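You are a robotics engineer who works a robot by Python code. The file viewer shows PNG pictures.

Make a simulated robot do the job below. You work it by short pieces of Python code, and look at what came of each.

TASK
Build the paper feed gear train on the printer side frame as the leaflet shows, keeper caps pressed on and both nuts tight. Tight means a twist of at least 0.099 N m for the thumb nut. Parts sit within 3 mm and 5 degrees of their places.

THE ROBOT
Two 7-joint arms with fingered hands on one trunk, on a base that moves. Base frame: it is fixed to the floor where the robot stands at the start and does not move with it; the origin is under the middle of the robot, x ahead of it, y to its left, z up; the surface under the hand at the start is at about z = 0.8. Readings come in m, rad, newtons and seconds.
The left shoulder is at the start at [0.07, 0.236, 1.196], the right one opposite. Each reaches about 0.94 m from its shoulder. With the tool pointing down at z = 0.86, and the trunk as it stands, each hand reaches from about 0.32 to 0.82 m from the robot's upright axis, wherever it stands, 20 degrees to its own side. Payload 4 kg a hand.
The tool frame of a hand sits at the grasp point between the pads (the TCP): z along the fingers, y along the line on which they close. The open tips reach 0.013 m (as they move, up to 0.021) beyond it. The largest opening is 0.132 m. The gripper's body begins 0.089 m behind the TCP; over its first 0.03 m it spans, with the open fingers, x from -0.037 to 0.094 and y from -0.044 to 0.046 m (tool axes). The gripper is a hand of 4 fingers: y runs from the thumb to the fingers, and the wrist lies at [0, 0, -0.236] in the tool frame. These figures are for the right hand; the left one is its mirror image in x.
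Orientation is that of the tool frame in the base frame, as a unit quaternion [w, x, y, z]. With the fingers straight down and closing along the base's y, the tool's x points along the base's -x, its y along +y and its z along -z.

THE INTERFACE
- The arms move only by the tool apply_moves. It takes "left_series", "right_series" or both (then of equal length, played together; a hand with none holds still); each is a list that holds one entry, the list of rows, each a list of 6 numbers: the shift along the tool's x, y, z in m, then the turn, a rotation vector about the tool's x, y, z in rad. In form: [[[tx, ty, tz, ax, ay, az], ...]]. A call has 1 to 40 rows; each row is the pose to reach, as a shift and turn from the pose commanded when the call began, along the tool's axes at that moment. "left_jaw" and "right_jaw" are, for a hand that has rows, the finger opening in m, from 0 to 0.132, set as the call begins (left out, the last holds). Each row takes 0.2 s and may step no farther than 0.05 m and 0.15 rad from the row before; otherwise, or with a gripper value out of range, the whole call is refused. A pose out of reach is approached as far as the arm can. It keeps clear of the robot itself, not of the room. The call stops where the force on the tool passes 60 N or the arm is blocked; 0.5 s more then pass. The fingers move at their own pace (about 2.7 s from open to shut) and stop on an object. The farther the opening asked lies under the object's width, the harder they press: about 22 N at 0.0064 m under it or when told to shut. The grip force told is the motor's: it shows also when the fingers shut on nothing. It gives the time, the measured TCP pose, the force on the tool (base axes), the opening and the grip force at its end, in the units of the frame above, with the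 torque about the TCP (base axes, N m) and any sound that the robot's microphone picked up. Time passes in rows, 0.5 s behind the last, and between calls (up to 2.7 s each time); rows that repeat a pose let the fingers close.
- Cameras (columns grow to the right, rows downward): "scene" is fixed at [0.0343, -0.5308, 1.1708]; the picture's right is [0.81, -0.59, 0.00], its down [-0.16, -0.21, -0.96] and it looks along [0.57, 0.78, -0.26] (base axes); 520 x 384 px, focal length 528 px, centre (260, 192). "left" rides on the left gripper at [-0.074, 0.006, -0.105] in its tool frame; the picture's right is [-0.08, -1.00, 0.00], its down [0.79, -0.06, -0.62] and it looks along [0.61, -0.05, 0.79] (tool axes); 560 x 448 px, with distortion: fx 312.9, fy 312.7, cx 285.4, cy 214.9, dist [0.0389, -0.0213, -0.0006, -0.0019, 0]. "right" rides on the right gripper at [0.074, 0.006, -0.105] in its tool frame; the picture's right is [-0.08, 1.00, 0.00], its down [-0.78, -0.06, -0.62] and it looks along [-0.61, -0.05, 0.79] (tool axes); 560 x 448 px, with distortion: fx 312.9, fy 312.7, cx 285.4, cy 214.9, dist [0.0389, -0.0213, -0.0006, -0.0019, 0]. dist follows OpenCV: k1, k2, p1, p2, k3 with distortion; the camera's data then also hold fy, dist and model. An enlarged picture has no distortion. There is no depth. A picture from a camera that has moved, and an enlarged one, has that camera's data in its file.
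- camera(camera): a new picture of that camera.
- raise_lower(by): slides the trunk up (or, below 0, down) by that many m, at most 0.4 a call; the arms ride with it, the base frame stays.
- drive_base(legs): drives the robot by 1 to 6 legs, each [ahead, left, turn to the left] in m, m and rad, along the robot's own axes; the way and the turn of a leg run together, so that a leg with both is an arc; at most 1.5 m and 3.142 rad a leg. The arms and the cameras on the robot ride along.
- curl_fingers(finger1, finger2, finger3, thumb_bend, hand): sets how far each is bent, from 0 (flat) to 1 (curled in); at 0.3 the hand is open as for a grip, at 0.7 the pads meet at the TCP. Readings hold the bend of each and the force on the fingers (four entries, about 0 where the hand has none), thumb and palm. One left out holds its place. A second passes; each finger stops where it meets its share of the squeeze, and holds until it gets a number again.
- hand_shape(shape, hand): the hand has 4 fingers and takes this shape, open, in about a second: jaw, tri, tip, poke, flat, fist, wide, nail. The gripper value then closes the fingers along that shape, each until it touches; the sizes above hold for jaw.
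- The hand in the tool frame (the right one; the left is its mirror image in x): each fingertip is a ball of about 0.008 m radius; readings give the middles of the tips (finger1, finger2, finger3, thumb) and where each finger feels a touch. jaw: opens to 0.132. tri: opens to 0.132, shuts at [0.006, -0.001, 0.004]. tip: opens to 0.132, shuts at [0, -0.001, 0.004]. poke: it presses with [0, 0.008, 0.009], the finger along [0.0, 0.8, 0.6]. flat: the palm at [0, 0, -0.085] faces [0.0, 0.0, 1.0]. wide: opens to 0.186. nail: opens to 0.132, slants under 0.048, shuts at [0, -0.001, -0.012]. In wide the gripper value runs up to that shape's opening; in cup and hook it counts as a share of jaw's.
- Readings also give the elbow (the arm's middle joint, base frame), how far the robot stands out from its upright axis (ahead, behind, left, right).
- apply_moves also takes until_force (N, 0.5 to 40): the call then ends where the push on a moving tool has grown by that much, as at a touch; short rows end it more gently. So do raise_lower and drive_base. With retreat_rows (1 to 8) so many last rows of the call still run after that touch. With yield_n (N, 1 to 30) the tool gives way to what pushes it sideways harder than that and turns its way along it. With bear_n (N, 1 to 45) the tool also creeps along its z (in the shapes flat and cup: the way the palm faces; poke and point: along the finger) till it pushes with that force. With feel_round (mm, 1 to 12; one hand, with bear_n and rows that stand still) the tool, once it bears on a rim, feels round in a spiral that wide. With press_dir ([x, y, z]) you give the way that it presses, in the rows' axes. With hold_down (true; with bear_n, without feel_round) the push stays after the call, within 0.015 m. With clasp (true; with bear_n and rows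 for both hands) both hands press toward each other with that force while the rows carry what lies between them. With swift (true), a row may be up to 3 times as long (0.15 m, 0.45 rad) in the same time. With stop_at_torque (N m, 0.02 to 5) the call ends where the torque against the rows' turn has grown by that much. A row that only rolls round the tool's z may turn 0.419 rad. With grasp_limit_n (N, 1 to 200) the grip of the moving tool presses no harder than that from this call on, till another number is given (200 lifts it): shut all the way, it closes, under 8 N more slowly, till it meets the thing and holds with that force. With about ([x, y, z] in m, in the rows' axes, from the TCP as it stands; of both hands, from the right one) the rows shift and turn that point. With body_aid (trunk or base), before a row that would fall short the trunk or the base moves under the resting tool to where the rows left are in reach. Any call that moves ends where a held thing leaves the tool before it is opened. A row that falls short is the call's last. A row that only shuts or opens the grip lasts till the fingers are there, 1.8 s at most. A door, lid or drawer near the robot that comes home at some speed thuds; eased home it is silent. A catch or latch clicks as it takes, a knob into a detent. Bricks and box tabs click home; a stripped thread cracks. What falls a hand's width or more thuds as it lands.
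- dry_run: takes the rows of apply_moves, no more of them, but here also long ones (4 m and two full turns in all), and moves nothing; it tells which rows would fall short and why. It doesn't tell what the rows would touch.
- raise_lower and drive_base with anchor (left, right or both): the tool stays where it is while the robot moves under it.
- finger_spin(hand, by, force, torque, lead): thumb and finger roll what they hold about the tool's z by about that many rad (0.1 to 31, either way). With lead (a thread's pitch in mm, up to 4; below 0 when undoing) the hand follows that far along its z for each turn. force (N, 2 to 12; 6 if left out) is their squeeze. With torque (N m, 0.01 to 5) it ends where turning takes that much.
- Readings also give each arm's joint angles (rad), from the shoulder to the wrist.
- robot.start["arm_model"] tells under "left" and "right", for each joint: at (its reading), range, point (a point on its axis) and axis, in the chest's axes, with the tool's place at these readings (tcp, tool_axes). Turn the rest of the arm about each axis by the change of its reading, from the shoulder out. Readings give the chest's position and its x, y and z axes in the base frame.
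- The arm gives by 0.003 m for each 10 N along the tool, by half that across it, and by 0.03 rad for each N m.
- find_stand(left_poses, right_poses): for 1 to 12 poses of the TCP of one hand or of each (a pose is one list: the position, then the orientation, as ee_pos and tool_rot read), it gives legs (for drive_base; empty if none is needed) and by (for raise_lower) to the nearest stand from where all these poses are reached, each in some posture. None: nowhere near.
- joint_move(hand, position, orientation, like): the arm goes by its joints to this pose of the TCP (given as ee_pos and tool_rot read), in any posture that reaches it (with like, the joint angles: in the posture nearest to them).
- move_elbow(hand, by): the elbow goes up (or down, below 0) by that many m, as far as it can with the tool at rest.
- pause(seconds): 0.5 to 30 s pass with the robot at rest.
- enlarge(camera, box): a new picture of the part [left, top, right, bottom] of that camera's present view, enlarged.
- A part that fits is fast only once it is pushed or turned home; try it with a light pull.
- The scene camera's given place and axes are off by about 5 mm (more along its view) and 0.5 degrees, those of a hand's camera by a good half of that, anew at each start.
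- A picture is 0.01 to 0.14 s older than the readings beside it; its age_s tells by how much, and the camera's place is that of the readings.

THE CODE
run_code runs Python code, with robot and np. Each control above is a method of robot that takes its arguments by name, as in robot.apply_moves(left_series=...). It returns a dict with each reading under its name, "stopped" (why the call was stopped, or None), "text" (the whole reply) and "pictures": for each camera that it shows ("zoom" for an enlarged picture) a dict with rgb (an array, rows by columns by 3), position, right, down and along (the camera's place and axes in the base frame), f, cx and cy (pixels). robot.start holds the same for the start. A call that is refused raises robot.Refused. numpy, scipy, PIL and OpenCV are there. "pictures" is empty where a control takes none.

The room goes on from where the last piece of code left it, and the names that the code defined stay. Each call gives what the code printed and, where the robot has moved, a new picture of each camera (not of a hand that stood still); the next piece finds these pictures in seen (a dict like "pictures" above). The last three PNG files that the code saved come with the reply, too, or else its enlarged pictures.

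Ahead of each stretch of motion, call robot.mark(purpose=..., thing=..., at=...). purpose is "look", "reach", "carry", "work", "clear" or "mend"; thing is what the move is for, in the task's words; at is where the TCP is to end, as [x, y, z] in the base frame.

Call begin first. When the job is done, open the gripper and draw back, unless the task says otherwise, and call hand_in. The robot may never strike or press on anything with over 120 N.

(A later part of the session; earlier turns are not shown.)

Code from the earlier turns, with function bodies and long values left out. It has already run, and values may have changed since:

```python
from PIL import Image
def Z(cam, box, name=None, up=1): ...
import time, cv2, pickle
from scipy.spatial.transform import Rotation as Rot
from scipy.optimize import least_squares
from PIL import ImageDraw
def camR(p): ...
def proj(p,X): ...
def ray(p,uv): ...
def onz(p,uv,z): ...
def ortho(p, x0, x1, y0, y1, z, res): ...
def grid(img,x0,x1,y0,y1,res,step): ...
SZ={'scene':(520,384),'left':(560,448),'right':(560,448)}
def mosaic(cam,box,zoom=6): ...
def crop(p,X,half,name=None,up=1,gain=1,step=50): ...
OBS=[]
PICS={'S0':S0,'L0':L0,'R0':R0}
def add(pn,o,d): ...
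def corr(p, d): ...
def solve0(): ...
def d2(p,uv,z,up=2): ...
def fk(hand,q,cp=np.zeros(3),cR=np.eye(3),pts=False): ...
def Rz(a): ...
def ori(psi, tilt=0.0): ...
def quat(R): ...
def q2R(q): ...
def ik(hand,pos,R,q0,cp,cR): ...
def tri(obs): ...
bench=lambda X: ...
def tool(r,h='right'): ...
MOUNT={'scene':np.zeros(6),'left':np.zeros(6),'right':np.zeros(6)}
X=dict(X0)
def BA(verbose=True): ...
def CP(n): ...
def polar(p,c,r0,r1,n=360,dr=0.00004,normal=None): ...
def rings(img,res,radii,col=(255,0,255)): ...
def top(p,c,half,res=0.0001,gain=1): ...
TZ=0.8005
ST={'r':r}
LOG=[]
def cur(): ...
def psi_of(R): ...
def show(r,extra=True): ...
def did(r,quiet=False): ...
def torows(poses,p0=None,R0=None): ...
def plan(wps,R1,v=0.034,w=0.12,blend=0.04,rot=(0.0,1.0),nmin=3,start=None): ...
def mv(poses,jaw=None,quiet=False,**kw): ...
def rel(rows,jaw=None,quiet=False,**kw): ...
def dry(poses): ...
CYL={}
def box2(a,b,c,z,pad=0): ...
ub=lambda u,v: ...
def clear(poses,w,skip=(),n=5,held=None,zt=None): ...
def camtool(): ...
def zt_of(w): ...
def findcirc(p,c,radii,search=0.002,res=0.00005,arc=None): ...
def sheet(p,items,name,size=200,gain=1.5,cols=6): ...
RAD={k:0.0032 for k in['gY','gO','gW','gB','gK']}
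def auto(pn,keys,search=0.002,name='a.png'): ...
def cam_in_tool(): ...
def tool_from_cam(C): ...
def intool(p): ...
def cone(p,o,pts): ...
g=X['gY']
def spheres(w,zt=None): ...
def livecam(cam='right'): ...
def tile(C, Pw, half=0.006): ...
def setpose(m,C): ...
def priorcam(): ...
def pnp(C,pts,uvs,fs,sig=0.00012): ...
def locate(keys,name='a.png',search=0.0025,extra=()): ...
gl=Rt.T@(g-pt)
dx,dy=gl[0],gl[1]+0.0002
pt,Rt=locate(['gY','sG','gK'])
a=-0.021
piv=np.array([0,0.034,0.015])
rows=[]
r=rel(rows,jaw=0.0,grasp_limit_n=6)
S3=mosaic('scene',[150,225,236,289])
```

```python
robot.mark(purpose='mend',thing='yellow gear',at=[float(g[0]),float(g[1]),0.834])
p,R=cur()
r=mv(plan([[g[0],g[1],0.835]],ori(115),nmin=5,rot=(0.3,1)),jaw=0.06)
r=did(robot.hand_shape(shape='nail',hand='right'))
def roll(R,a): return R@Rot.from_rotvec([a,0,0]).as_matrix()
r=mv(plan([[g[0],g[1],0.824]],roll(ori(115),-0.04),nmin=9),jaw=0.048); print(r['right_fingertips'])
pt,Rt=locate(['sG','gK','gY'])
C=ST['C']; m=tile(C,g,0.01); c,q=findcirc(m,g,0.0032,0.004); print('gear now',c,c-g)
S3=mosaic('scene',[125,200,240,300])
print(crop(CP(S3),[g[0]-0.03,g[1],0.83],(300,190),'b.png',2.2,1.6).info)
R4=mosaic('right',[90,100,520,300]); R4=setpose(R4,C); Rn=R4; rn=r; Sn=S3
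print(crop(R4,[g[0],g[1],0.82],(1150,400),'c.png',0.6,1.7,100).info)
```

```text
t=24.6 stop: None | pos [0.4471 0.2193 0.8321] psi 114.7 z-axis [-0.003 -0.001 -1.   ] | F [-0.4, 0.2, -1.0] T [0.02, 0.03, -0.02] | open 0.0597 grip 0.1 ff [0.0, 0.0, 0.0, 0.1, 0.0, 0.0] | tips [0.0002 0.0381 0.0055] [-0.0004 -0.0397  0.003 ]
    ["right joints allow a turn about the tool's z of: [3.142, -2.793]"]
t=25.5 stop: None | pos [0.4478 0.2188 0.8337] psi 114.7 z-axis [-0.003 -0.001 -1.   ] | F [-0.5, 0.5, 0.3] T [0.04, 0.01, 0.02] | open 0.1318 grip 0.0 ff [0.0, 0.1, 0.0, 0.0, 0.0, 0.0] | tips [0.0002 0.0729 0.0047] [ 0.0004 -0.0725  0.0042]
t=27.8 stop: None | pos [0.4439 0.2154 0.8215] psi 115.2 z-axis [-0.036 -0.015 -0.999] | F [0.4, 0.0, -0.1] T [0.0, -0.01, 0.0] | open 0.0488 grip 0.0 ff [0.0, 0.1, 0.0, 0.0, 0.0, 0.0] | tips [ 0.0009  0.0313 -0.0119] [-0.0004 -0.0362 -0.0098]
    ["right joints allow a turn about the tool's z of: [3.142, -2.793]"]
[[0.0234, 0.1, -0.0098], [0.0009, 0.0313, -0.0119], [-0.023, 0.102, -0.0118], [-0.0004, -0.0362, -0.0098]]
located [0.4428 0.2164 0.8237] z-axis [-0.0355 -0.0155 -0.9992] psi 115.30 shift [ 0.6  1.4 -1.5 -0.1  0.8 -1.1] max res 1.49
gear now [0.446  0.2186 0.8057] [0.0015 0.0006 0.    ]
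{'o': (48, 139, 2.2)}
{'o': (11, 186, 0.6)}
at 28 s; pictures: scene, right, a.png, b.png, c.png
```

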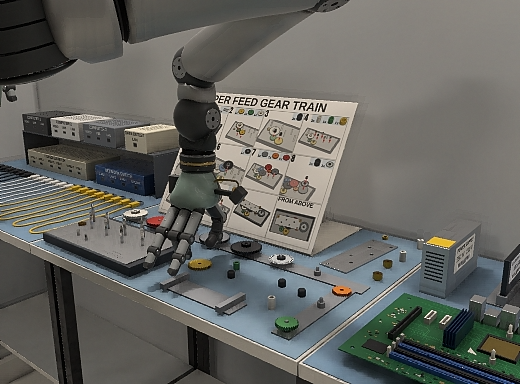

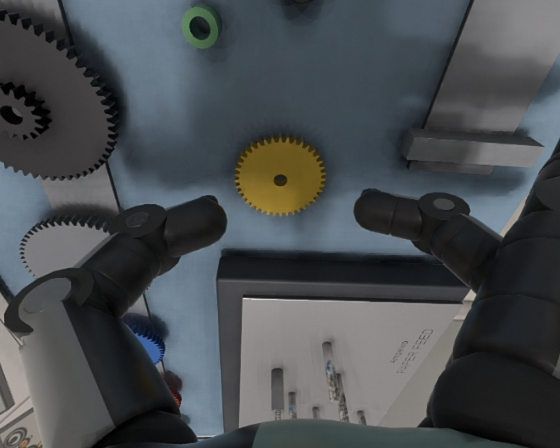

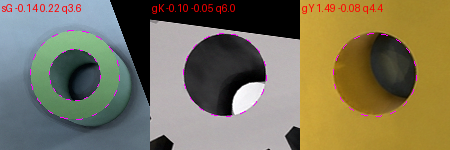

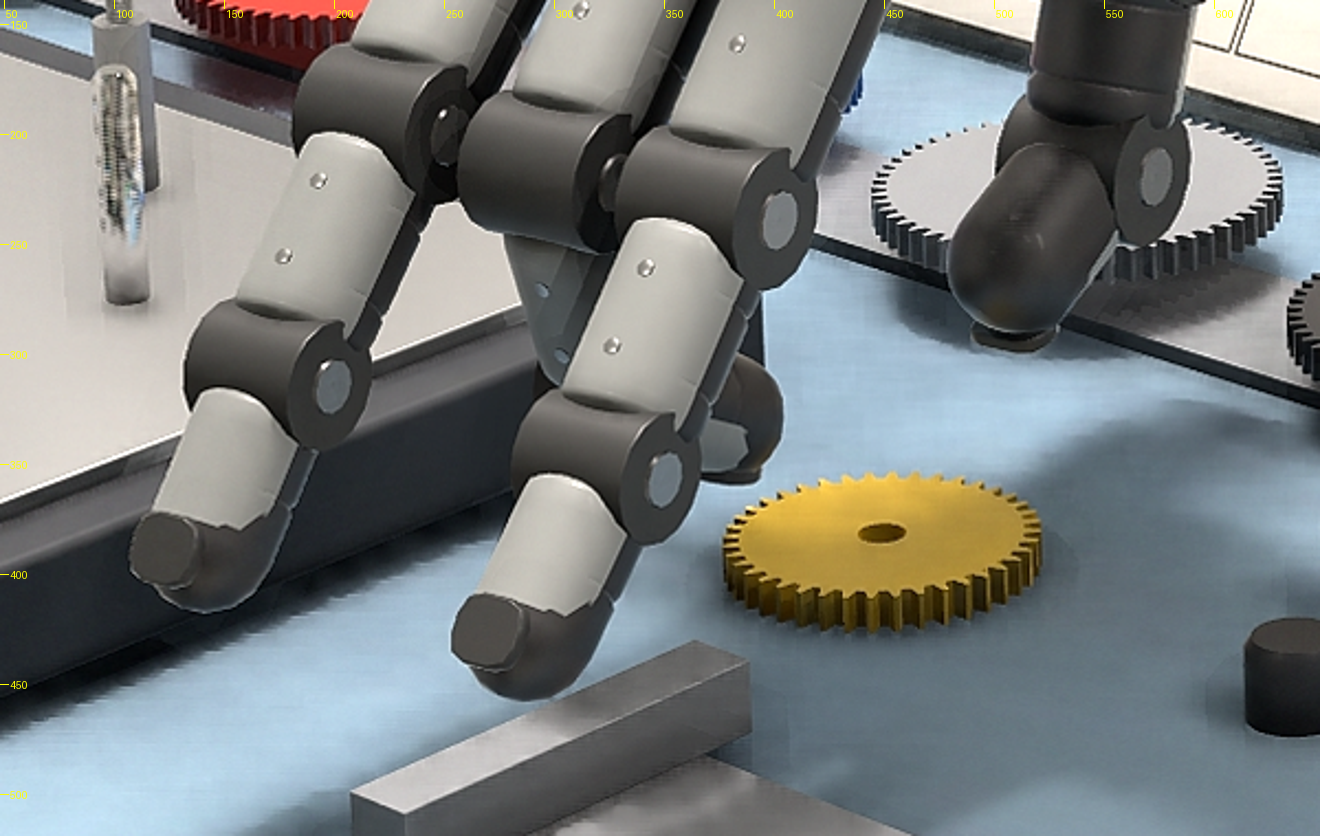

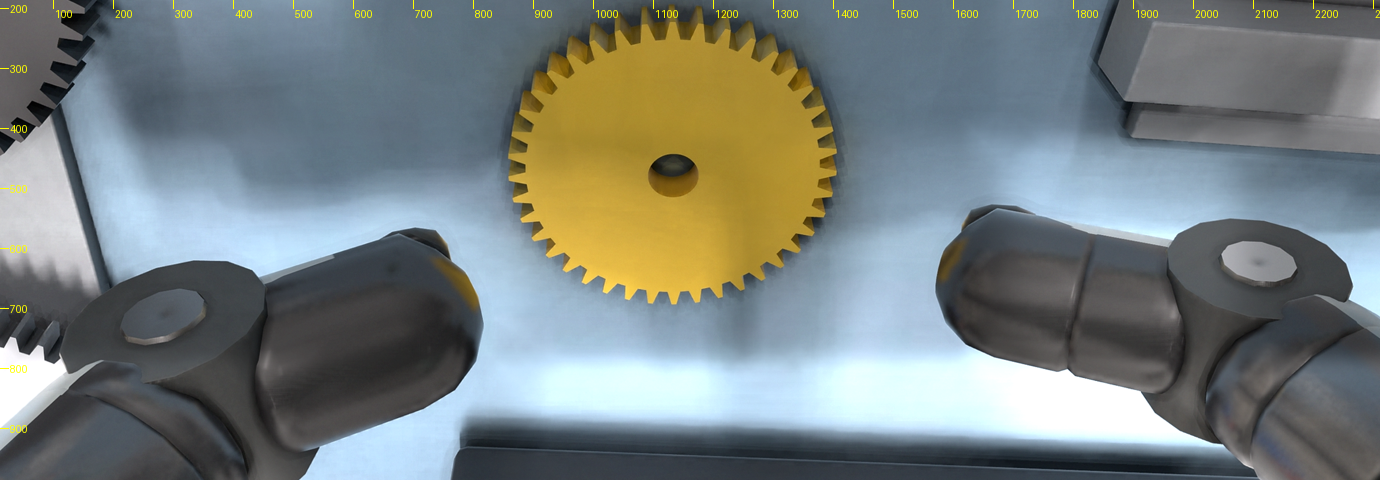

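```python
X['gY']=c.copy(); g=X['gY']; OBS[:]=[o for o in OBS if o[1]!='gY']
pt,Rt=locate(['sG','gK','gY']); Rn=setpose(Rn,ST['C'])
Ct=intool(Rn); oc=(11,186,0.6); ob=(48,139,2.2)
dp=lambda o,uv:np.array(o[:2])+np.array(uv)/o[2]
def onx(Ct,d,x): return Ct['position']+d*(x-Ct['position'][0])/d[0]
for nm,pts in [('finger',[(975,220),(950,243),(937,272),(938,300),(950,325),(975,346)]),('thumb',[(440,252),(465,275),(480,305),(482,335),(472,365),(455,390)])]:
    a,h=cone(Ct,oc,pts); P=onx(Ct,a,0); print(nm,P,'r',np.linalg.norm(P-Ct['position'])*np.sin(h))
print('thumb DIP disc',Rt.T@(tri([(Rn,dp(oc,(163,315))),(CP(Sn),dp(ob,(1155,176)))])-pt))
print('finger DIP disc',onx(Ct,ray(Ct,dp(oc,(1258,262))),0.0100))
St=dict(CP(Sn)); St['position']=Rt.T@(St['position']-pt); St['right'],St['down'],St['along']=(Rt.T@camR(CP(Sn))).T
def ony(Ct,d,y): return Ct['position']+d*(y-Ct['position'][1])/d[1]
print('thumb nail front edge',tri([(Ct,dp(oc,(449,256))),(St,dp(ob,(990,347)))]))
for nm,uv,x in [('thumb ball',(1012,272),0),('thumb nail',(1012,347),0),('finger nail',(725,478),0),('finger ball',(730,410),0),('spare1',(540,638),0.023),('spare3',(207,555),-0.023)]:
    print(nm,onx(St,ray(St,dp(ob,uv)),x))
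for nm,uv,y in [('thumb nail bottom',(1012,347),-0.033),('finger nail bottom',(725,478),0.032),('spare1 bottom',(540,700),0.101),('spare3 bottom',(207,612),0.101)]:
    print(nm,ony(St,ray(St,dp(ob,uv)),y))
print('bar corners in tool',[ (Rt.T@(X[k]-pt)).round(4) for k in ('tA','tB')], Rt.T@(X['tA']+X['tF']-X['tD']-pt),Rt.T@(X['tB']+X['tF']-X['tD']-pt),'gear',Rt.T@(g-pt))
```

```text
located [0.4429 0.2166 0.8235] z-axis [-0.0355 -0.0153 -0.9993] psi 115.25 shift [ 0.4  1.4 -1.3 -0.3  0.3 -0.5] max res 0.20
finger [ 0.      0.0319 -0.0093] r 0.007652561960644517
thumb [ 0.     -0.035  -0.0102] r 0.009629041561997814
thumb DIP disc [ 0.0113 -0.0526 -0.0203]
finger DIP disc [ 0.01    0.0512 -0.021 ]
thumb nail front edge [ 0.0008 -0.0297 -0.0004]
thumb ball [ 0.     -0.0346 -0.0099]
thumb nail [ 0.     -0.0345  0.0007]
finger nail [ 0.      0.0302 -0.0017]
finger ball [ 0.      0.0289 -0.0104]
spare1 [ 0.023   0.0975 -0.0084]
spare3 [-0.023   0.102  -0.0108]
thumb nail bottom [ 0.001  -0.033   0.0001]
finger nail bottom [ 0.0013  0.032  -0.0025]
spare1 bottom [ 0.0255  0.101  -0.0025]
spare3 bottom [-0.0241  0.101  -0.003 ]
bar corners in tool [array([0.0089, 0.049 , 0.0119]), array([0.0184, 0.0504, 0.012 ])] [-0.0007  0.1034  0.014 ] [0.0087 0.1049 0.0141] gear [-0.0005 -0.0043  0.0176]
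at 28 s; pictures: a.png
```

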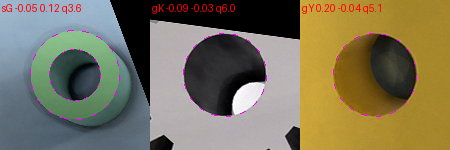

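```python
ST['est']=ST['loc']
def cur(): return ST['est']
def meanR(Rs,w): return Rot.from_matrix(Rs).mean(weights=w).as_matrix()
def did(r,quiet=False,pred=None):
    ST['r']=r; LOG.append({k:v for k,v in r.items() if k!='pictures'})
    p,R=tool(r)
    if pred is not None: p,R=0.4*p+0.6*pred[0],meanR([R,pred[1]],[0.75,0.25])
    ST['est']=(p,R); ST['pred']=pred
    if not quiet: show(r)
    return r
SOFT=('bear_n','yield_n','feel_round')
def rel(rows,jaw=None,quiet=False,**kw):
    p,R=cur(); a=dict(right_series=[[list(map(float,x)) for x in rows]],**kw)
    if jaw is not None: a['right_jaw']=float(jaw)
    r=robot.apply_moves(**a); l=np.array(rows[-1],float)
    ok=r['stopped'] is None and not any(k in kw for k in SOFT)
    return did(r,quiet,(p+R@l[:3],R@Rot.from_rotvec(l[3:]).as_matrix()) if ok else None)
def mv(poses,jaw=None,quiet=False,**kw): return rel(torows(poses),jaw,quiet,**kw)
_loc=locate
def locate(keys,name='a.png',search=0.003):
    pt,Rt=_loc(keys,name,search); ST['est']=(pt,Rt)
    if ST.get('pred') is not None: print('   located minus aim (mm):',((pt-ST['pred'][0])*1000).round(1),'turn (mrad)',(Rot.from_matrix(Rt@ST['pred'][1].T).as_rotvec()*1000).round(1))
    return pt,Rt
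def show(r):
    p,R=tool(r)
    print('t=%.1f'%r['clock'],'| pos',p,'psi %.1f'%psi_of(R),'z',R[:2,2].round(3),'| F',r['right_contact_force'],'T',r['right_ft_torque'],'| open',r['right_opening'],'grip',r['right_gripper_force'],'ff',r['right_finger forces'][:5])
    keys=('left','right_ee','right_tool','right_contact','right_ft','right_open','right_grip','right_shape','right_bend','right_finger','right_joint','right_elbow','trunk','robot x','stands','chest','clock','right joints allow')
    o=[l for l in r['text'].split('\n') if not l.startswith(keys)]
    if o: print('   ',o)
def descend(xy,R,z0,z1,step=0.001,lead=0.005):
    # smooth way to xy at height z0, then straight down to z1 in short rows
    pl=plan([[xy[0],xy[1],z0]],R,v=lead,nmin=2)
    n=int(np.ceil((z0-z1)/step)); return pl+[(np.array([xy[0],xy[1],z]),R) for z in np.linspace(z0,z1,n+1)[1:]]
robot.mark(purpose='reach',thing='yellow gear',at=[float(g[0]),float(g[1]),0.801])
Rg=roll(ori(114),-0.008); tgt=g-Rg@np.array([0,-0.0007,0])
r=mv(descend(tgt,Rg,0.806,0.797),until_force=2.5)
pt,Rt=locate(['sG','gK','gY']); print('gear in tool',Rt.T@(g-pt),'table at',pt[2]-TZ)
S3=mosaic('scene',[150,225,236,289]); crop(CP(S3),[g[0]-0.01,g[1],0.815],(220,130),'b.png',2,1.6)
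```

```text
t=31.7 | pos [0.4466 0.2189 0.7984] psi 113.9 z [-0.014 -0.003] | F [0.0, -0.4, 0.6] T [-0.04, 0.06, 0.02] | open 0.0487 grip 0.0 ff [0.8, 0.1, 0.1, 0.0, 0.0]
    ['right_touch: [[0.0229, 0.1008, -0.0032], -, -, -]', "stopped in row 16 (right hand): the force on the tool changed by as much as was asked; the commanded pose now lies on the row's line, as far along as the tool got"]
out of view gK
located [0.4457 0.2187 0.7988] z-axis [-0.0142 -0.0042 -0.9999] psi 114.05 shift [ 0.6  0.9 -0.2 -0.2  1.3 -1. ] max res 0.16
gear in tool [ 0.0002 -0.0002 -0.0069] table at -0.0017361354438277798
at 32 s; pictures: scene, right, a.png, b.png
```

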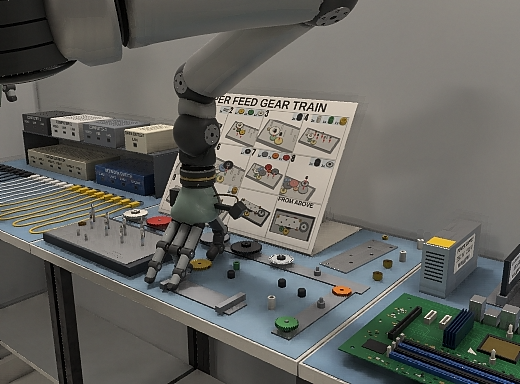

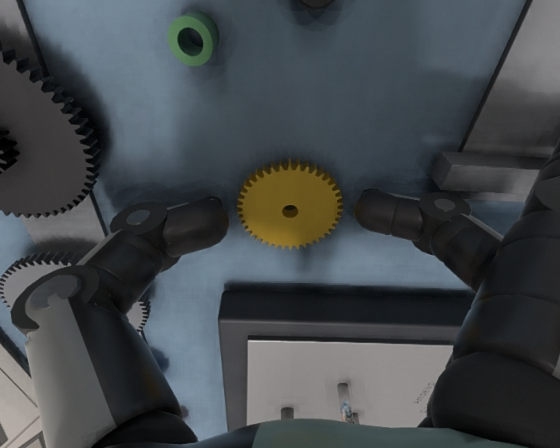

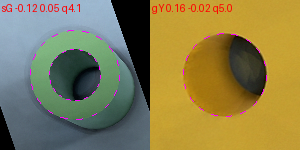

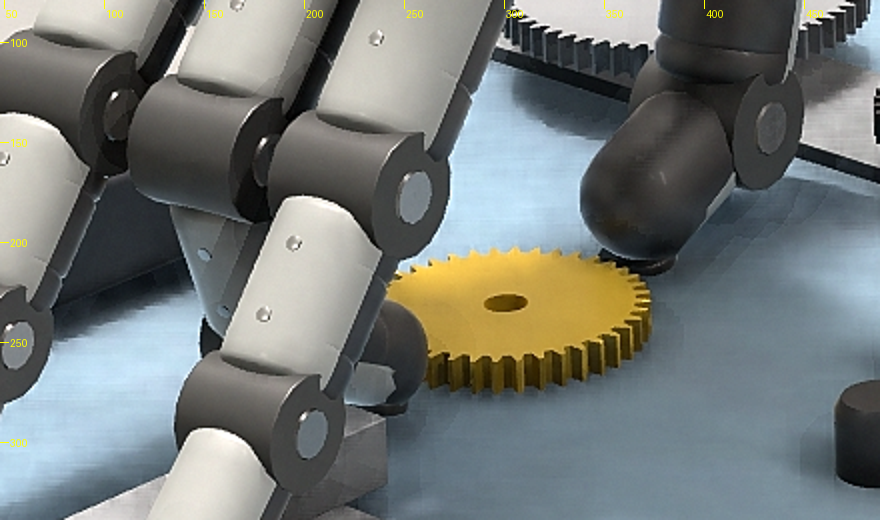

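```python
r=rel([[0,0,0,0,0,0]]*3,bear_n=3.5)
pt,Rt=locate(['sG','gY']); print('gear in tool',Rt.T@(g-pt),'table at',pt[2]-TZ)
```

```text
t=32.8 | pos [0.4465 0.2188 0.7979] psi 113.9 z [-0.017 -0.004] | F [0.6, 0.4, 2.7] T [-0.13, 0.15, 0.02] | open 0.0487 grip 0.1 ff [2.3, 0.0, 0.1, 0.0, 0.3]
    ['right_mean force: [-0.49, -0.32, 2.83]', 'right_touch: [[0.0229, 0.0999, -0.0036], -, -, [-0.0003, -0.0329, -0.0037]]']
located [0.4455 0.2184 0.7984] z-axis [-0.0169 -0.0042 -0.9998] psi 114.02 shift [ 1.1  0.4 -0.1  0.1  1.4 -0.8] max res 0.15
gear in tool [ 0.     -0.0004 -0.0073] table at -0.0020823858399054984
at 33 s; pictures: scene, a.png
```

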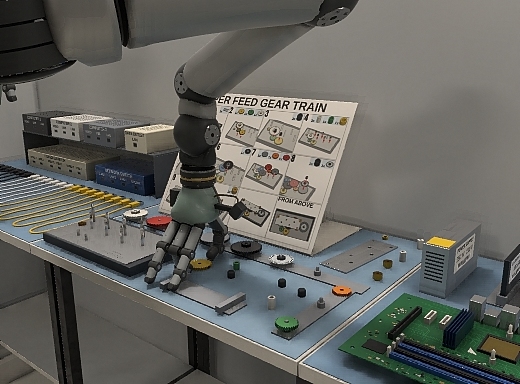

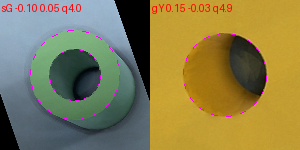

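```python
r=rel([[0,0,0,0,0,0]]*5,jaw=0.0,grasp_limit_n=5,bear_n=3.5)
z=Z('right',[200,140,390,270],'a.png',1.6)
S3=mosaic('scene',[150,225,236,289]); crop(CP(S3),[g[0]-0.01,g[1],0.815],(220,130),'b.png',2,1.6)
```

```text
t=35.1 | pos [0.4456 0.2184 0.7992] psi 114.1 z [-0.027 -0.009] | F [-2.0, -0.8, 6.1] T [-0.22, 0.5, 0.0] | open 0.0312 grip 5.2 ff [3.0, 3.5, 2.8, 0.0, 3.5]
    ['right_mean force: [-1.77, -1.0, 5.63]', 'right_touch: [[0.022, 0.0954, 0.0002], [-0.0015, 0.0182, -0.004], [-0.0237, 0.0905, 0.0026], [0.0006, -0.0211, -0.004]]']
at 35 s; pictures: scene, right, a.png, b.png
```

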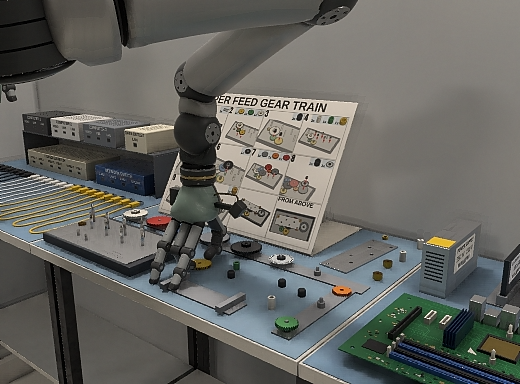

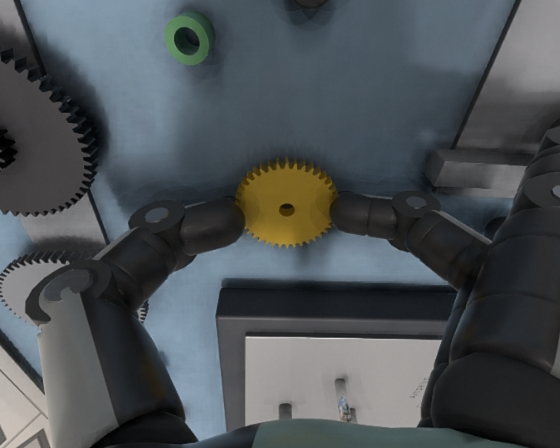

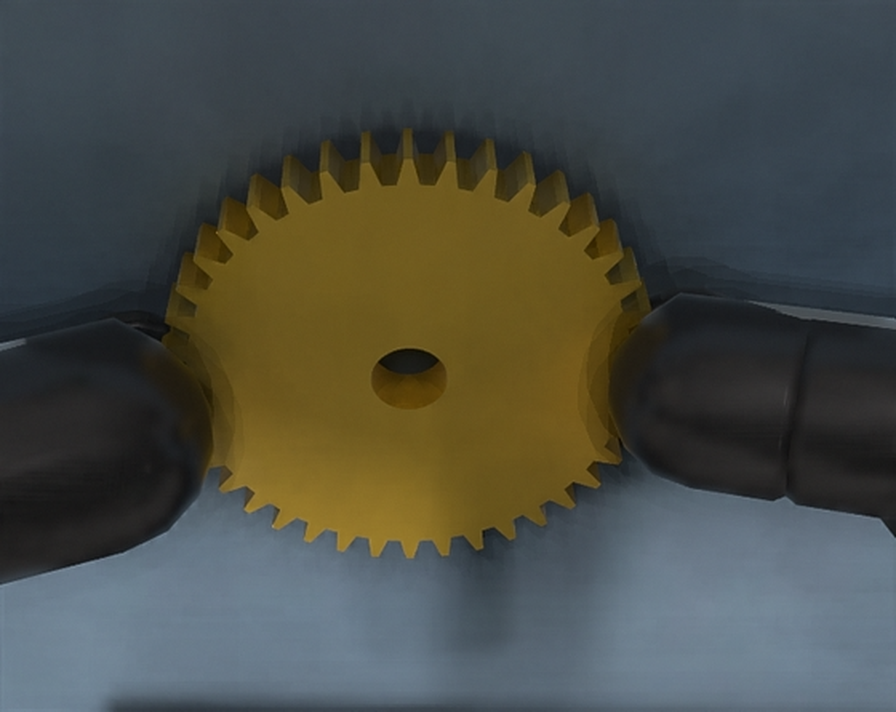

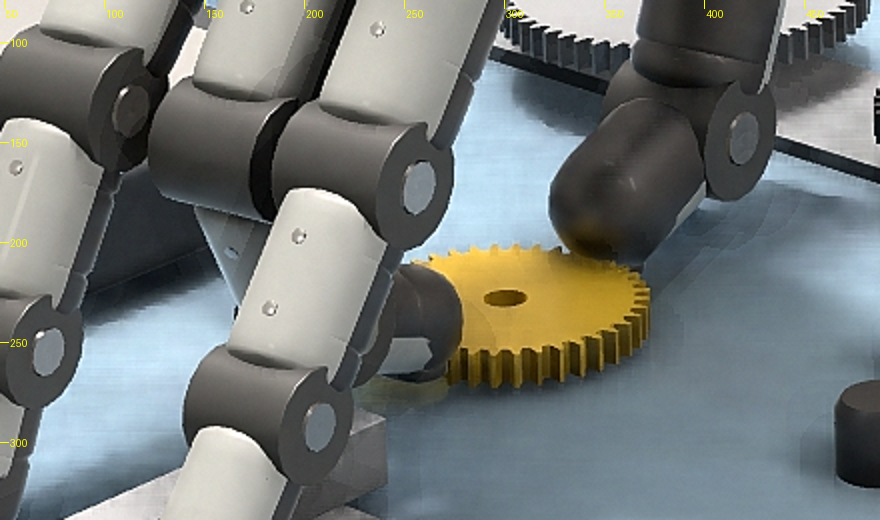

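```python
robot.mark(purpose='carry',thing='yellow gear',at=[float(X['pY'][0]),float(X['pY'][1]),0.83])
p,R=cur()
r=mv([(p+[0,0,z],R) for z in (0.003,0.009,0.017,0.024,0.028)])
print(r['right_fingertips'])
z=Z('right',[200,140,390,270],'a.png',1.6)
S3=mosaic('scene',[140,205,236,289]); crop(CP(S3),[g[0]-0.02,g[1],0.83],(240,150),'b.png',2,1.6)
```

```text
t=36.5 | pos [0.446  0.2188 0.8268] psi 113.9 z [-0.012  0.   ] | F [0.1, -0.3, 0.4] T [0.02, -0.03, -0.06] | open 0.0312 grip 5.2 ff [0.1, 4.6, 0.0, 0.0, 4.5]
    ['right_touch: [-, [-0.0013, 0.0178, -0.0037], -, [0.0007, -0.0212, -0.0039]]']
[[0.0232, 0.0917, -0.0037], [0.0002, 0.0233, -0.0112], [-0.0238, 0.0825, 0.0], [-0.0001, -0.0271, -0.0139]]
at 36 s; pictures: scene, right, a.png, b.png
```

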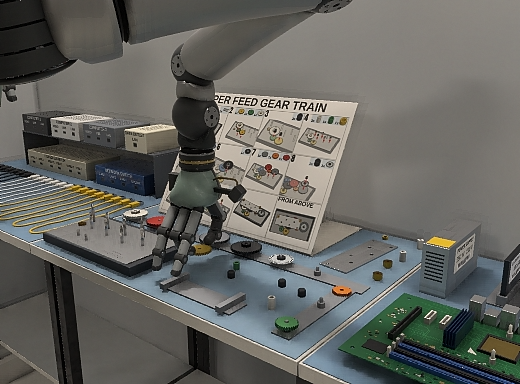

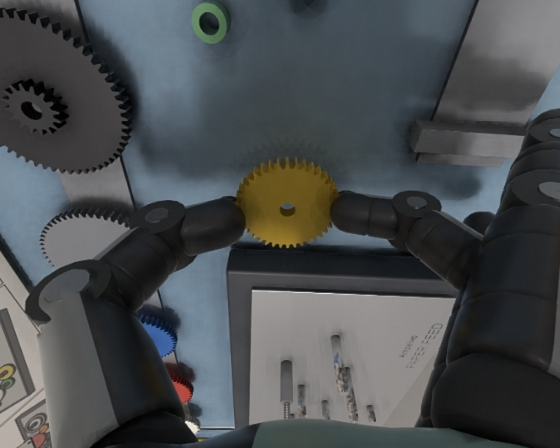

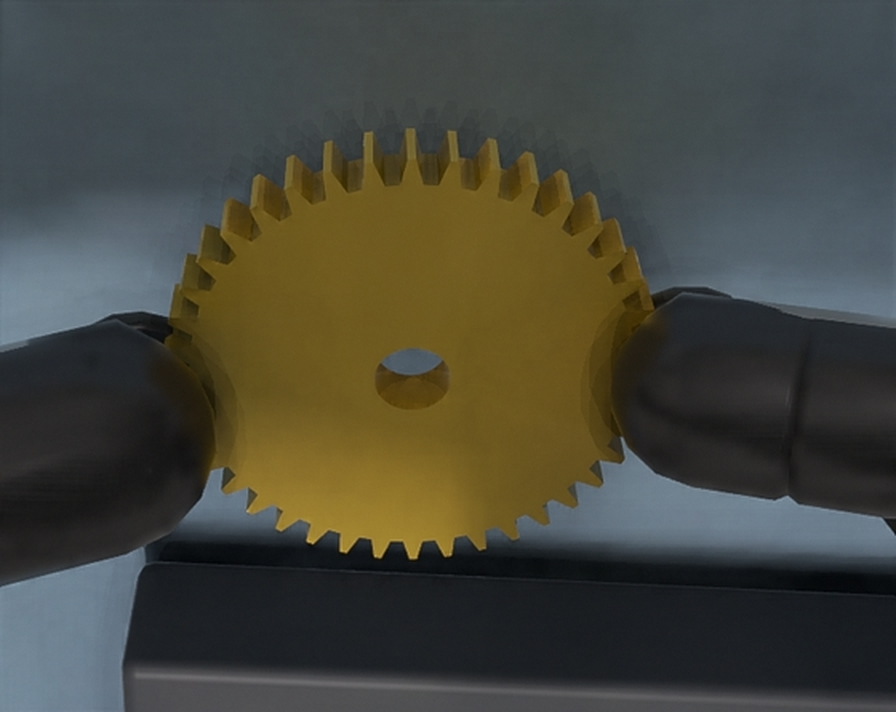

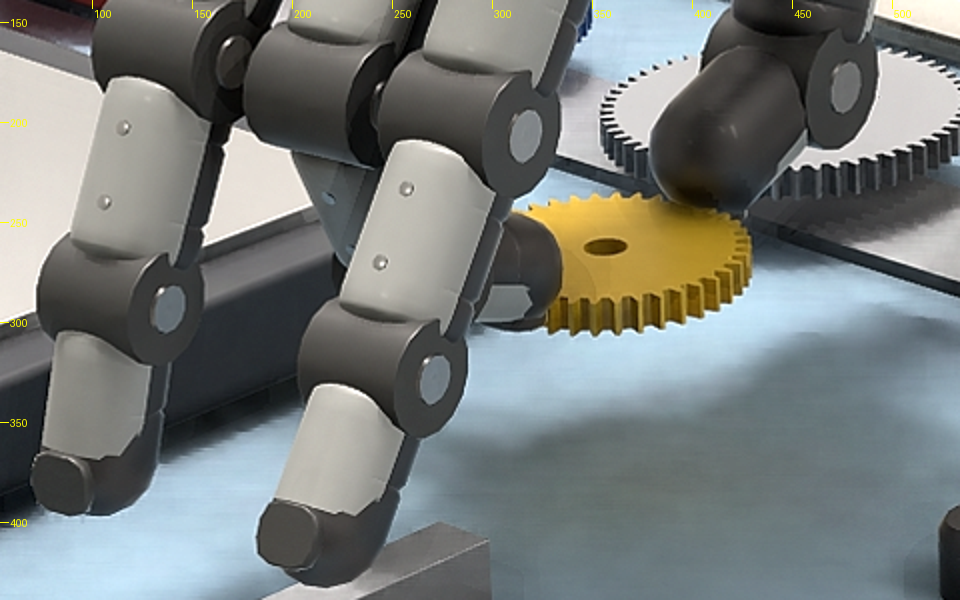

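```python
from scipy.ndimage import map_coordinates
for L in LOG[-12:]: print(L['right_shape'],L['right_opening'],np.array(L['right_fingertips'])[[0,2]].ravel())
def gearmodel(N,zb=0.0,bore=0.0032,tip=None):
    rt=(N/2+1)*1e-3 if tip is None else tip; rr=rt-0.00225; P=[];T=[]
    for k in range(N):
        a=2*np.pi*k/N; e=np.array([np.cos(a),np.sin(a),0]); t=np.array([-np.sin(a),np.cos(a),0])
        P.append(e*rt); T.append(t)
        for s in(1,-1):
            A=e*rt+t*s*0.0003; B=e*rr+t*s*0.00098
            for f in(0.3,0.7): P.append(A+(B-A)*f); T.append((B-A)/np.linalg.norm(B-A))
        a+=np.pi/N; P.append(np.array([np.cos(a),np.sin(a),0])*rr); T.append(np.array([-np.sin(a),np.cos(a),0]))
    n=len(P); Pb,Tb=circmodel(bore,zb,40)
    return np.vstack([P,Pb]),np.vstack([T,Tb]),n
def circmodel(r,z=0.0,n=48,a0=0,a1=360):
    a=np.radians(np.linspace(a0,a1,n,endpoint=(a1-a0<360))); return np.stack([r*np.cos(a),r*np.sin(a),0*a+z],-1),np.stack([-np.sin(a),np.cos(a),0*a],-1)
def edges(m,Pw,Tw,rng):
    if 'g' not in m: m['g']=cv2.GaussianBlur(np.sqrt(m['rgb'].astype(np.float32)+4),(0,0),1.2)
    uv=proj(m,Pw); t=proj(m,Pw+Tw*1e-4)-uv; t/=np.linalg.norm(t,axis=1,keepdims=True); nn=np.stack([-t[:,1],t[:,0]],-1)
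    s=np.arange(-rng-1,rng+1.01,0.5); Q=(uv[:,None]+nn[:,None]*s[None,:,None]-0.5).astype(np.float32)
    I=cv2.remap(m['g'],Q[...,0],Q[...,1],cv2.INTER_LINEAR,borderMode=cv2.BORDER_REPLICATE); G=np.linalg.norm(I[:,4:]-I[:,:-4],axis=2); s=s[2:-2]
    j=(G*np.exp(-(s/(1.5*rng+1))**2)).argmax(1)
    return uv,nn,s[j],G[np.arange(len(j)),j],G[:,len(s)//2]
def track(views,P,T,c,R,rngs=(6,4,3,2,2),sig=(.003,.003,.003,.1,.1,1),keep=None):
    c0,R0=c.copy(),R.copy(); d=np.zeros(6)
    pose=lambda d:(c0+d[:3],Rot.from_rotvec([d[3],d[4],0]).as_matrix()@R0@Rz(d[5]))
    for rg in rngs:
        c,R=pose(d); D=[]
        for vi,m in enumerate(views):
            k=np.ones(len(P),bool) if keep is None else keep(vi,c+P@R.T)
            uv,nn,s,gm,_=edges(m,c+P[k]@R.T,T[k]@R.T,rg); w=np.clip(gm/0.5,0,1); D.append((m,P[k],uv+nn*s[:,None],nn,w))
        def f(d):
            c,R=pose(d); return np.concatenate([((proj(m,c+Pk@R.T)-q)*nn).sum(1)*w for m,Pk,q,nn,w in D]+[d/np.array(sig)*2])
        s=least_squares(f,d,x_scale=[1e-3]*3+[.02]*3,loss='cauchy',f_scale=1.0); d=s.x
    c,R=pose(d); return c,R,np.median(abs(s.fun[:-6]))
def overlay(m,Pw,name,size=700,gain=None,extra=None):
    uv=proj(m,Pw); lo,hi=uv.min(0),uv.max(0); half=((hi-lo)/2*1.15+25).astype(int); up=size/(2*half.max())
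    l,t=((lo+hi)/2-half).astype(int); sub=m['rgb'][max(t,0):t+2*half[1],max(l,0):l+2*half[0]]
    im=crop(m,(lo+hi)/2,tuple(int(x) for x in half),None,up,gain or min(4,210/np.percentile(sub,98)),0); l,t,up=im.info['o']; d=ImageDraw.Draw(im)
    for u,v in uv: x,y=(u-l)*up,(v-t)*up; d.rectangle([x-.5,y-.5,x+.5,y+.5],fill=(255,0,255))
    if name: im.save(name)
    return im
def fitgear(m,N,c0,n0,zb=0.0,ydir=None,tip=None,name='b.png',search=0.003,cut=32):
    # c0: guess for the middle of the big wheel's top face, n0: its normal; m: picture with a corrected pose
    P,T,n=gearmodel(N,zb,tip=tip); R0=Rot.align_vectors([n0],[[0,0,1]])[0].as_matrix()
    cb,q=findcirc(m,c0+n0*zb,0.0032,search); c=cb-n0*zb
    def keep(vi,Pw):
        v=Pw-c; rad=np.linalg.norm(v,axis=1); k=np.ones(len(Pw),bool)
        if ydir is not None: k=(abs(v@ydir)/rad<np.cos(np.radians(cut)))|(np.arange(len(Pw))>=n)
        return k
    best=None; rd=(cb-m['position'])/np.linalg.norm(cb-m['position'])
    for dz in np.linspace(-.004,.004,9):
        for ph in np.linspace(0,2*np.pi/N,12,endpoint=False):
            R=R0@Rz(ph); Pw=c+rd*dz+P[:n]@R.T; k=keep(0,Pw); sc=np.sqrt(edges(m,Pw[k],T[:n][k]@R.T,1)[3]).mean()
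            if best is None or sc>best[0]: best=(sc,c+rd*dz,R)
    c,R,e=track([m],P,T,best[1],best[2],rngs=(5,4,3,3,2,2),keep=keep)
    if name: overlay(m,c+P@R.T,name,600)
    return c,R,e
pt,Rt=locate(['sG','gK'])
m=tile(ST['C'],pt+Rt@[0,-.001,-.008],0.026)
c,Rg_,e=fitgear(m,40,pt+Rt@[0,-.001,-.008],np.array([0,0,1.]),ydir=Rt[:,1])
print('gear top in tool',Rt.T@(c-pt),'normal world',Rg_[:,2],'normal tool',Rt.T@Rg_[:,2],'res',e)
cs,q=findcirc(CP(S3),c,0.0032,0.004); print('triangulated',Rt.T@(tri([(m,proj(m,c)),(CP(S3),proj(CP(S3),cs))])-pt),q)
```

```text
nail 0.0487 [ 0.0231  0.1027 -0.0123 -0.023   0.1    -0.0103]
tip 0.1313 [ 0.0231  0.1027 -0.0123 -0.0231  0.1017 -0.01  ]
tip 0.0529 [ 0.0228  0.1006 -0.0101 -0.0232  0.1038 -0.0117]
tip 0.052 [ 0.0228  0.1006 -0.0101 -0.0232  0.1038 -0.0117]
tip 0.0275 [ 0.0232  0.0946 -0.0056 -0.0236  0.0954 -0.0056]
tip 0.0597 [ 0.023   0.1008 -0.0112 -0.0235  0.0958 -0.006 ]
nail 0.1318 [ 0.023   0.1008 -0.0112 -0.0229  0.0991 -0.0094]
nail 0.0488 [ 0.0234  0.1    -0.0098 -0.023   0.102  -0.0118]
nail 0.0487 [ 0.0231  0.1008 -0.0106 -0.023   0.102  -0.0118]
nail 0.0487 [ 0.0232  0.0998 -0.0107 -0.023   0.102  -0.0118]
nail 0.0312 [ 0.0219  0.0958 -0.0068 -0.0223  0.0912 -0.0036]
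nail 0.0312 [ 0.0232  0.0917 -0.0037 -0.0238  0.0825  0.    ]
located [0.4458 0.2191 0.8269] z-axis [-0.0131 -0.0002 -0.9999] psi 113.96 shift [ 0.4  0.6 -0.8 -0.3 -0.5  0.2] max res 0.09
   located minus aim (mm): [ 0.2  0.7 -0.3] turn (mrad) [  8.4 -14.   -2.2]
gear top in tool [-0.0002 -0.0014 -0.0054] normal world [-0.0039 -0.0137  0.9999] normal tool [ 0.0058  0.0212 -0.9998] res 0.4714836797638708
triangulated [ 0.0001 -0.0013 -0.0059] 3.9880085
at 36 s; pictures: a.png, b.png
```

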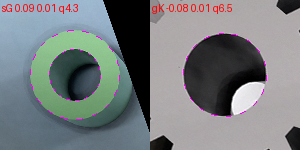

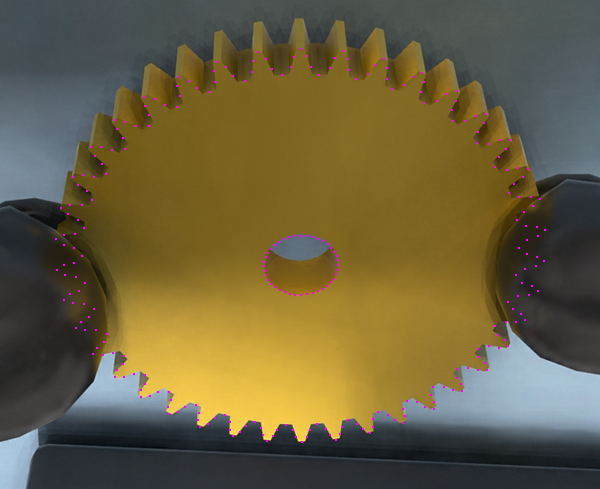

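```python
ST['shape']='nail'
def spheres(w,zt=None):
    S=[]; y=w/2+0.008
    if ST['shape']=='nail' and w<0.0495:
        F=[np.array([0,y,-.010,.009]),np.array([0,y+.0195,-.021,.0105]),np.array([0,0.5*y+.046,-.046,.011]),np.array([0,.03,-.088,.013])]
        Th=[np.array([0,-y-.003,-.011,.0098]),np.array([0,-y-.021,-.0205,.0125]),np.array([0,-0.6*y-.038,-.048,.013]),np.array([0,-.03,-.088,.014])]
    else:
        F=[np.array([0,y,.006,.009]),np.array([0,y+.014,-.011,.0105]),np.array([0,0.5*y+.036,-.038,.011]),np.array([0,.03,-.088,.013])]
        Th=[np.array([0,-y-.0015,.004,.0096]),np.array([0,-y-.006,-.018,.0125]),np.array([0,-0.6*y-.028,-.046,.013]),np.array([0,-.03,-.088,.014])]
    for nm,ch in(('finger',F),('thumb',Th)):
        for a,b in zip(ch[:-1],ch[1:]): S+=[(nm,a+(b-a)*t) for t in (0,.33,.66)]
    for x in(.0235,-.0235):
        for yy,zz in ([(.101,-.0105)] if zt is None else [(.101,-.0105),zt]):
            a,b=np.array([x,yy,zz,.008]),np.array([x,.03,-.088,.013]); S+=[('spare',a+(b-a)*t+[0,0,0,.002*(t>.1)]) for t in np.linspace(0,1,9)]
    S+=[('palm',np.array([0,0,-.122,.05])),('cam',np.array([.078,.006,-.108,.023])),('wrist',np.array([0,0,-.18,.042])),('wrist',np.array([0,0,-.236,.055]))]
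    return [s[0] for s in S],np.array([s[1] for s in S])
def level(psi,n_tool):
    # tool orientation at yaw psi that makes the held part's axis vertical
    R=ori(psi); n=R@n_tool; return Rot.align_vectors([[0,0,1]],[n])[0].as_matrix()@R
HELD=dict(c=np.array([0,-0.0013,-0.0057]),n=np.array([0.005,0.021,-1.0])/np.linalg.norm([0.005,0.021,1]))
CYL.pop('yellow'); FZ=X['bY'][2]
Rp=level(58,HELD['n']); hov=np.array([*X['pY'][:2],X['pY'][2]+0.008])-Rp@HELD['c']
p,R=cur()
pl=plan([[p[0]-0.01,p[1]+0.005,0.888],[hov[0]+0.005,hov[1]-0.015,0.888],hov],Rp,rot=(0.1,0.85))
print(len(pl),clear(pl,0.034,held=(0.021,0),zt=(.0825,0)))
for psi in(55,58,62): 
    Rq=level(psi,HELD['n']); print(psi,clear([(np.array([*X['pY'][:2],FZ+0.006])-Rq@HELD['c'],Rq)],0.046,skip=['pinY'],zt=(.0825,0)))
dry(pl)
```

```text
22 pinK 9.6(thumb@21), framebase 9.8(spare@21), bar1 10.5(spare@0), pinG 11.1(held@21), pinY 13.2(held@21)
55 framebase -4.0(spare@0), frame 0.8(thumb@0), pinO 6.7(thumb@0), pinR 12.0(thumb@0), pinK 12.2(thumb@0)
58 framebase -2.8(spare@0), frame 0.8(thumb@0), pinO 8.8(thumb@0), pinR 9.6(thumb@0), pinK 10.5(thumb@0)
62 frame 0.8(thumb@0), framebase 1.5(spare@0), pinR 6.6(thumb@0), pinK 7.9(thumb@0), pinO 12.0(thumb@0)
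dry: every row is in reach
right fingertips at the last pose, as now bent (base frame): [[0.218, 0.428, 0.842], [0.289, 0.411, 0.849], [0.25, 0.463, 0.839], [0.332, 0.385, 0.85]]
at 36 s; pictures: scene
```

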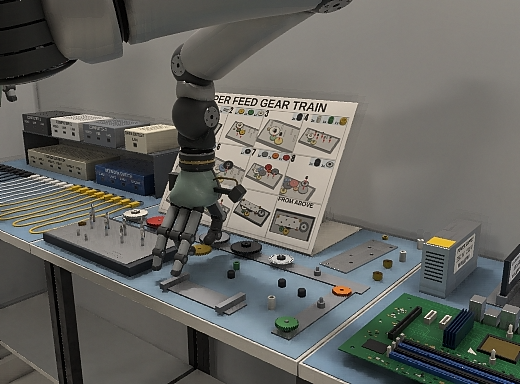

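```python
Rp=level(61,HELD['n']); hov=np.array([*X['pY'][:2],X['pY'][2]+0.008])-Rp@HELD['c']
pl=plan([[p[0]-0.01,p[1]+0.005,0.888],[hov[0]+0.005,hov[1]-0.015,0.888],hov],Rp,rot=(0.1,0.85))
r=mv(pl); print(r['right_fingertips'])
R5=mosaic('right',[60,20,520,400]); R5['sig']=1.5; PICS['R5']=R5
S5=mosaic('scene',[50,185,160,255])
print(crop(CP('R5'),X['pY']+[0.02,0.01,0],(1000,800),'a.png',0.65,1.3,100).info)
print(crop(CP(S5),X['pY']+[0,0,0.005],(260,150),'b.png',2.2,1.4).info)
```

```text
t=41.8 | pos [0.3086 0.3981 0.8387] psi 61.2 z [-0.013  0.006] | F [0.9, -0.3, 0.2] T [0.0, 0.03, 0.01] | open 0.0312 grip 4.5 ff [0.1, 4.5, 0.0, 0.0, 4.5]
    ['right_touch: [-, [-0.0015, 0.0178, -0.0043], -, [0.0002, -0.021, -0.0048]]']
[[0.0232, 0.0917, -0.0037], [0.0002, 0.0233, -0.0112], [-0.0238, 0.0825, 0.0], [-0.0001, -0.0271, -0.0139]]
{'o': (208, 478, 0.65)}
{'o': (-46, 129, 2.2)}
at 42 s; pictures: scene, right, a.png, b.png
```

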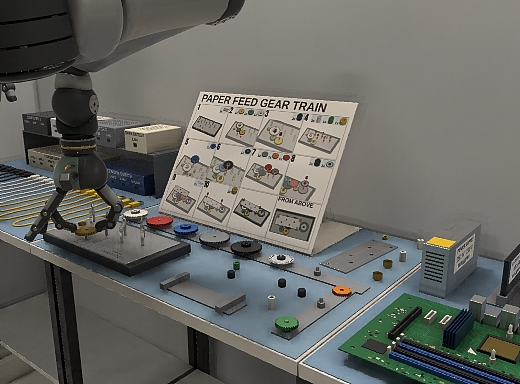

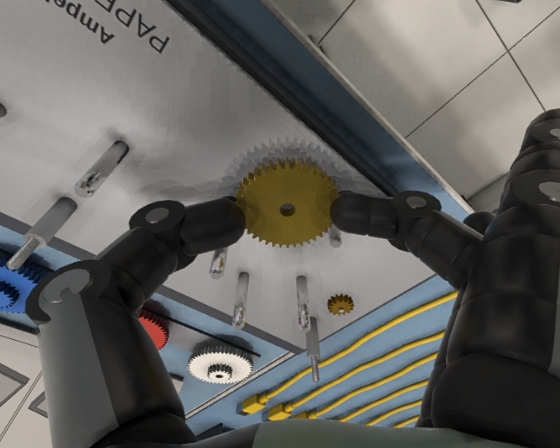

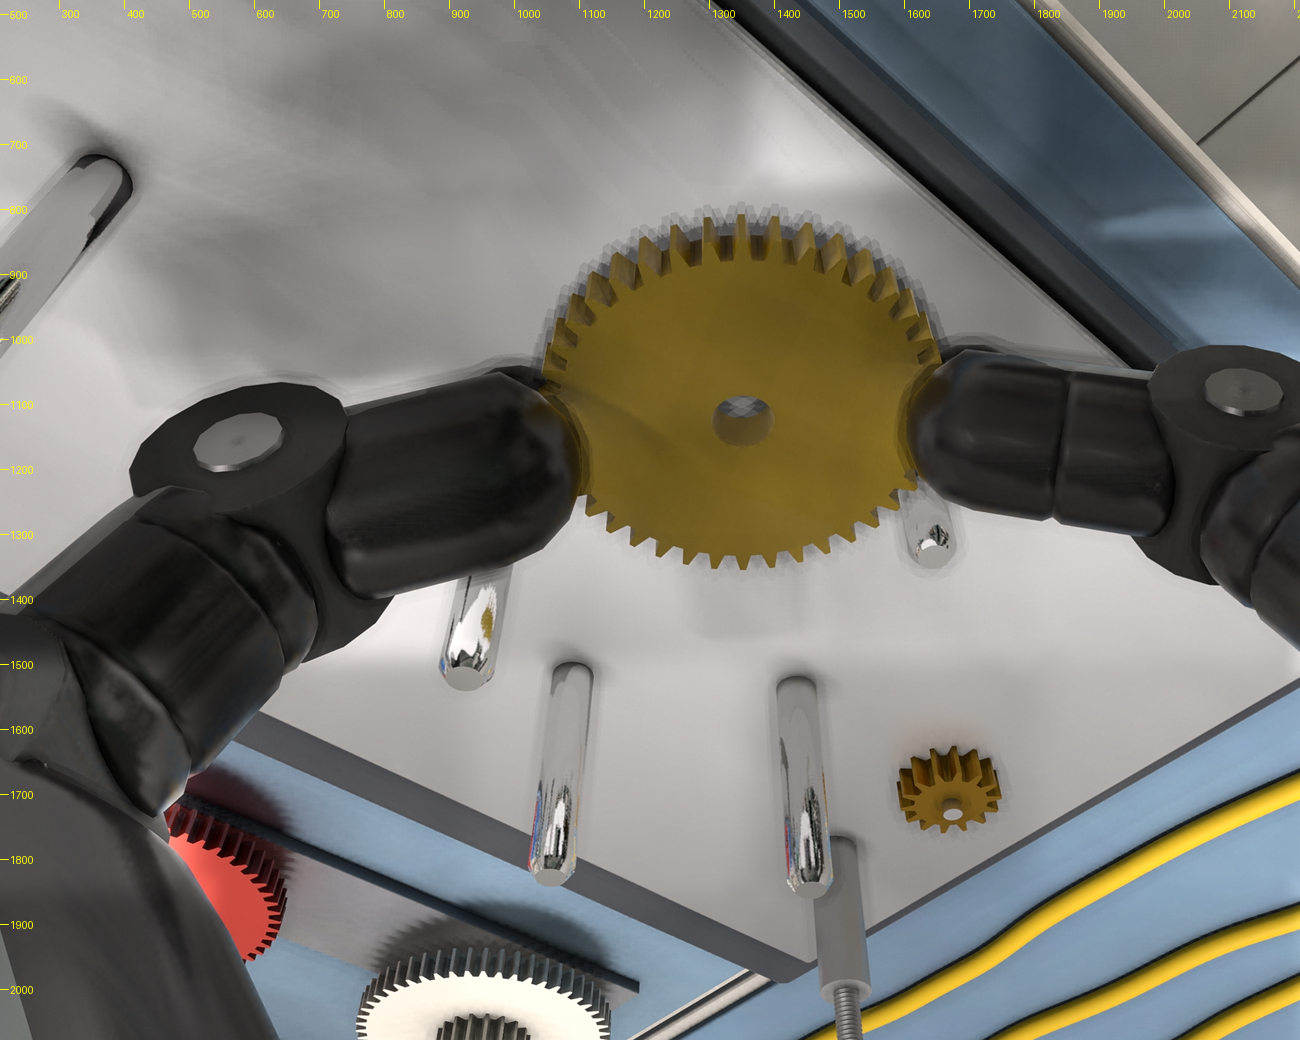

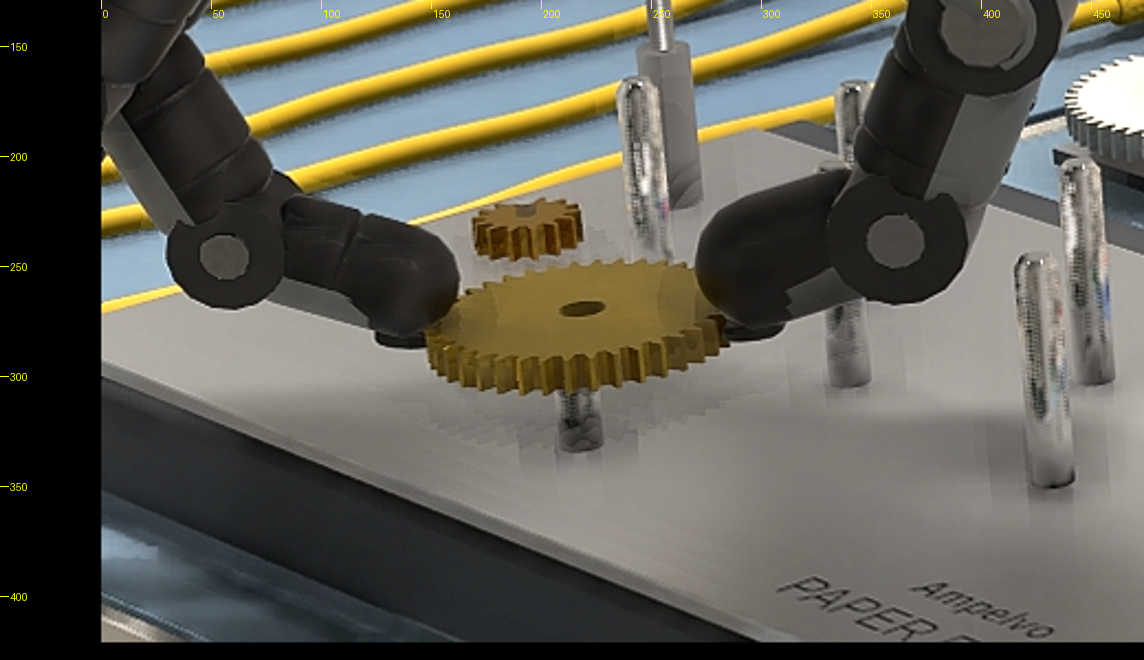

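```python
add('R5',(208,478,0.65),dict(pK=(466,679),pB=(551,878),pW=(809,890),pG=(933,559),mot=(953,814)))
BA(False)
auto('R5',['pO','p1','gW','pK','pB','pW'],0.0008,'a.png')
BA()
C=CP('R5'); pt,Rt=tool_from_cam(C); ST['est']=(pt,Rt); print(pt,Rt[:,2],'minus aim',(pt-ST['pred'][0])*1000)
c,Rg_,e=fitgear(C,40,pt+Rt@HELD['c'],Rt@HELD['n'],ydir=Rt[:,1])
print('gear top in tool',Rt.T@(c-pt),'normal world',Rg_[:,2],'res',e)
cs,q=findcirc(CP(S5),c,0.0032,0.003); ct=tri([(C,proj(C,c)),(CP(S5),proj(CP(S5),cs))]); print('triangulated',Rt.T@(ct-pt),q)
print('gear - pin (mm)',(c-X['pY'])*1000,(ct-X['pY'])*1000, X['pY'])
```

```text
L0 rms 0.64 [] [ 0.  -0.  -0.1 -0.1  0.1  0.1]
R0 rms 0.37 [] [ 0.   0.5 -0.4 -0.4 -0.5  2. ]
R1 rms 0.43 [] [ 0.2 -1.   0.2  0.7  0.8 -0.8]
R2 rms 0.78 [] [ 0.1 -0.2  0.3  0.4  0.6 -1.3]
R5 rms 0.66 [] [-0.5  0.4 -0.1 -0.8 -0.8  0.5]
S0 rms 0.43 [] [0. 0. 0. 0. 0. 0.]
{'scene': array([-0.7,  0.6, -2.4, -3.7, -3.6,  1.8]), 'left': array([ 0.7, -0.8, -3. , -2.1,  1.8,  2.2]), 'right': array([-2.6, -2. , -0. , -4.7,  1. ,  0. ])}
[0.3096 0.3988 0.8385] [-0.0156  0.0068 -0.9999] minus aim [ 0.8939 -0.8334 -0.2856]
gear top in tool [-0.0001 -0.0015 -0.0058] normal world [-0.0064 -0.0019  1.    ] res 0.4900923944984459
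triangulated [ 0.0002 -0.0014 -0.0061] 3.4821963
gear - pin (mm) [ 1.6172 -0.9356  8.0694] [ 1.4755 -1.1426  8.3883] [0.3094 0.399  0.8362]
at 42 s; pictures: a.png, b.png
```

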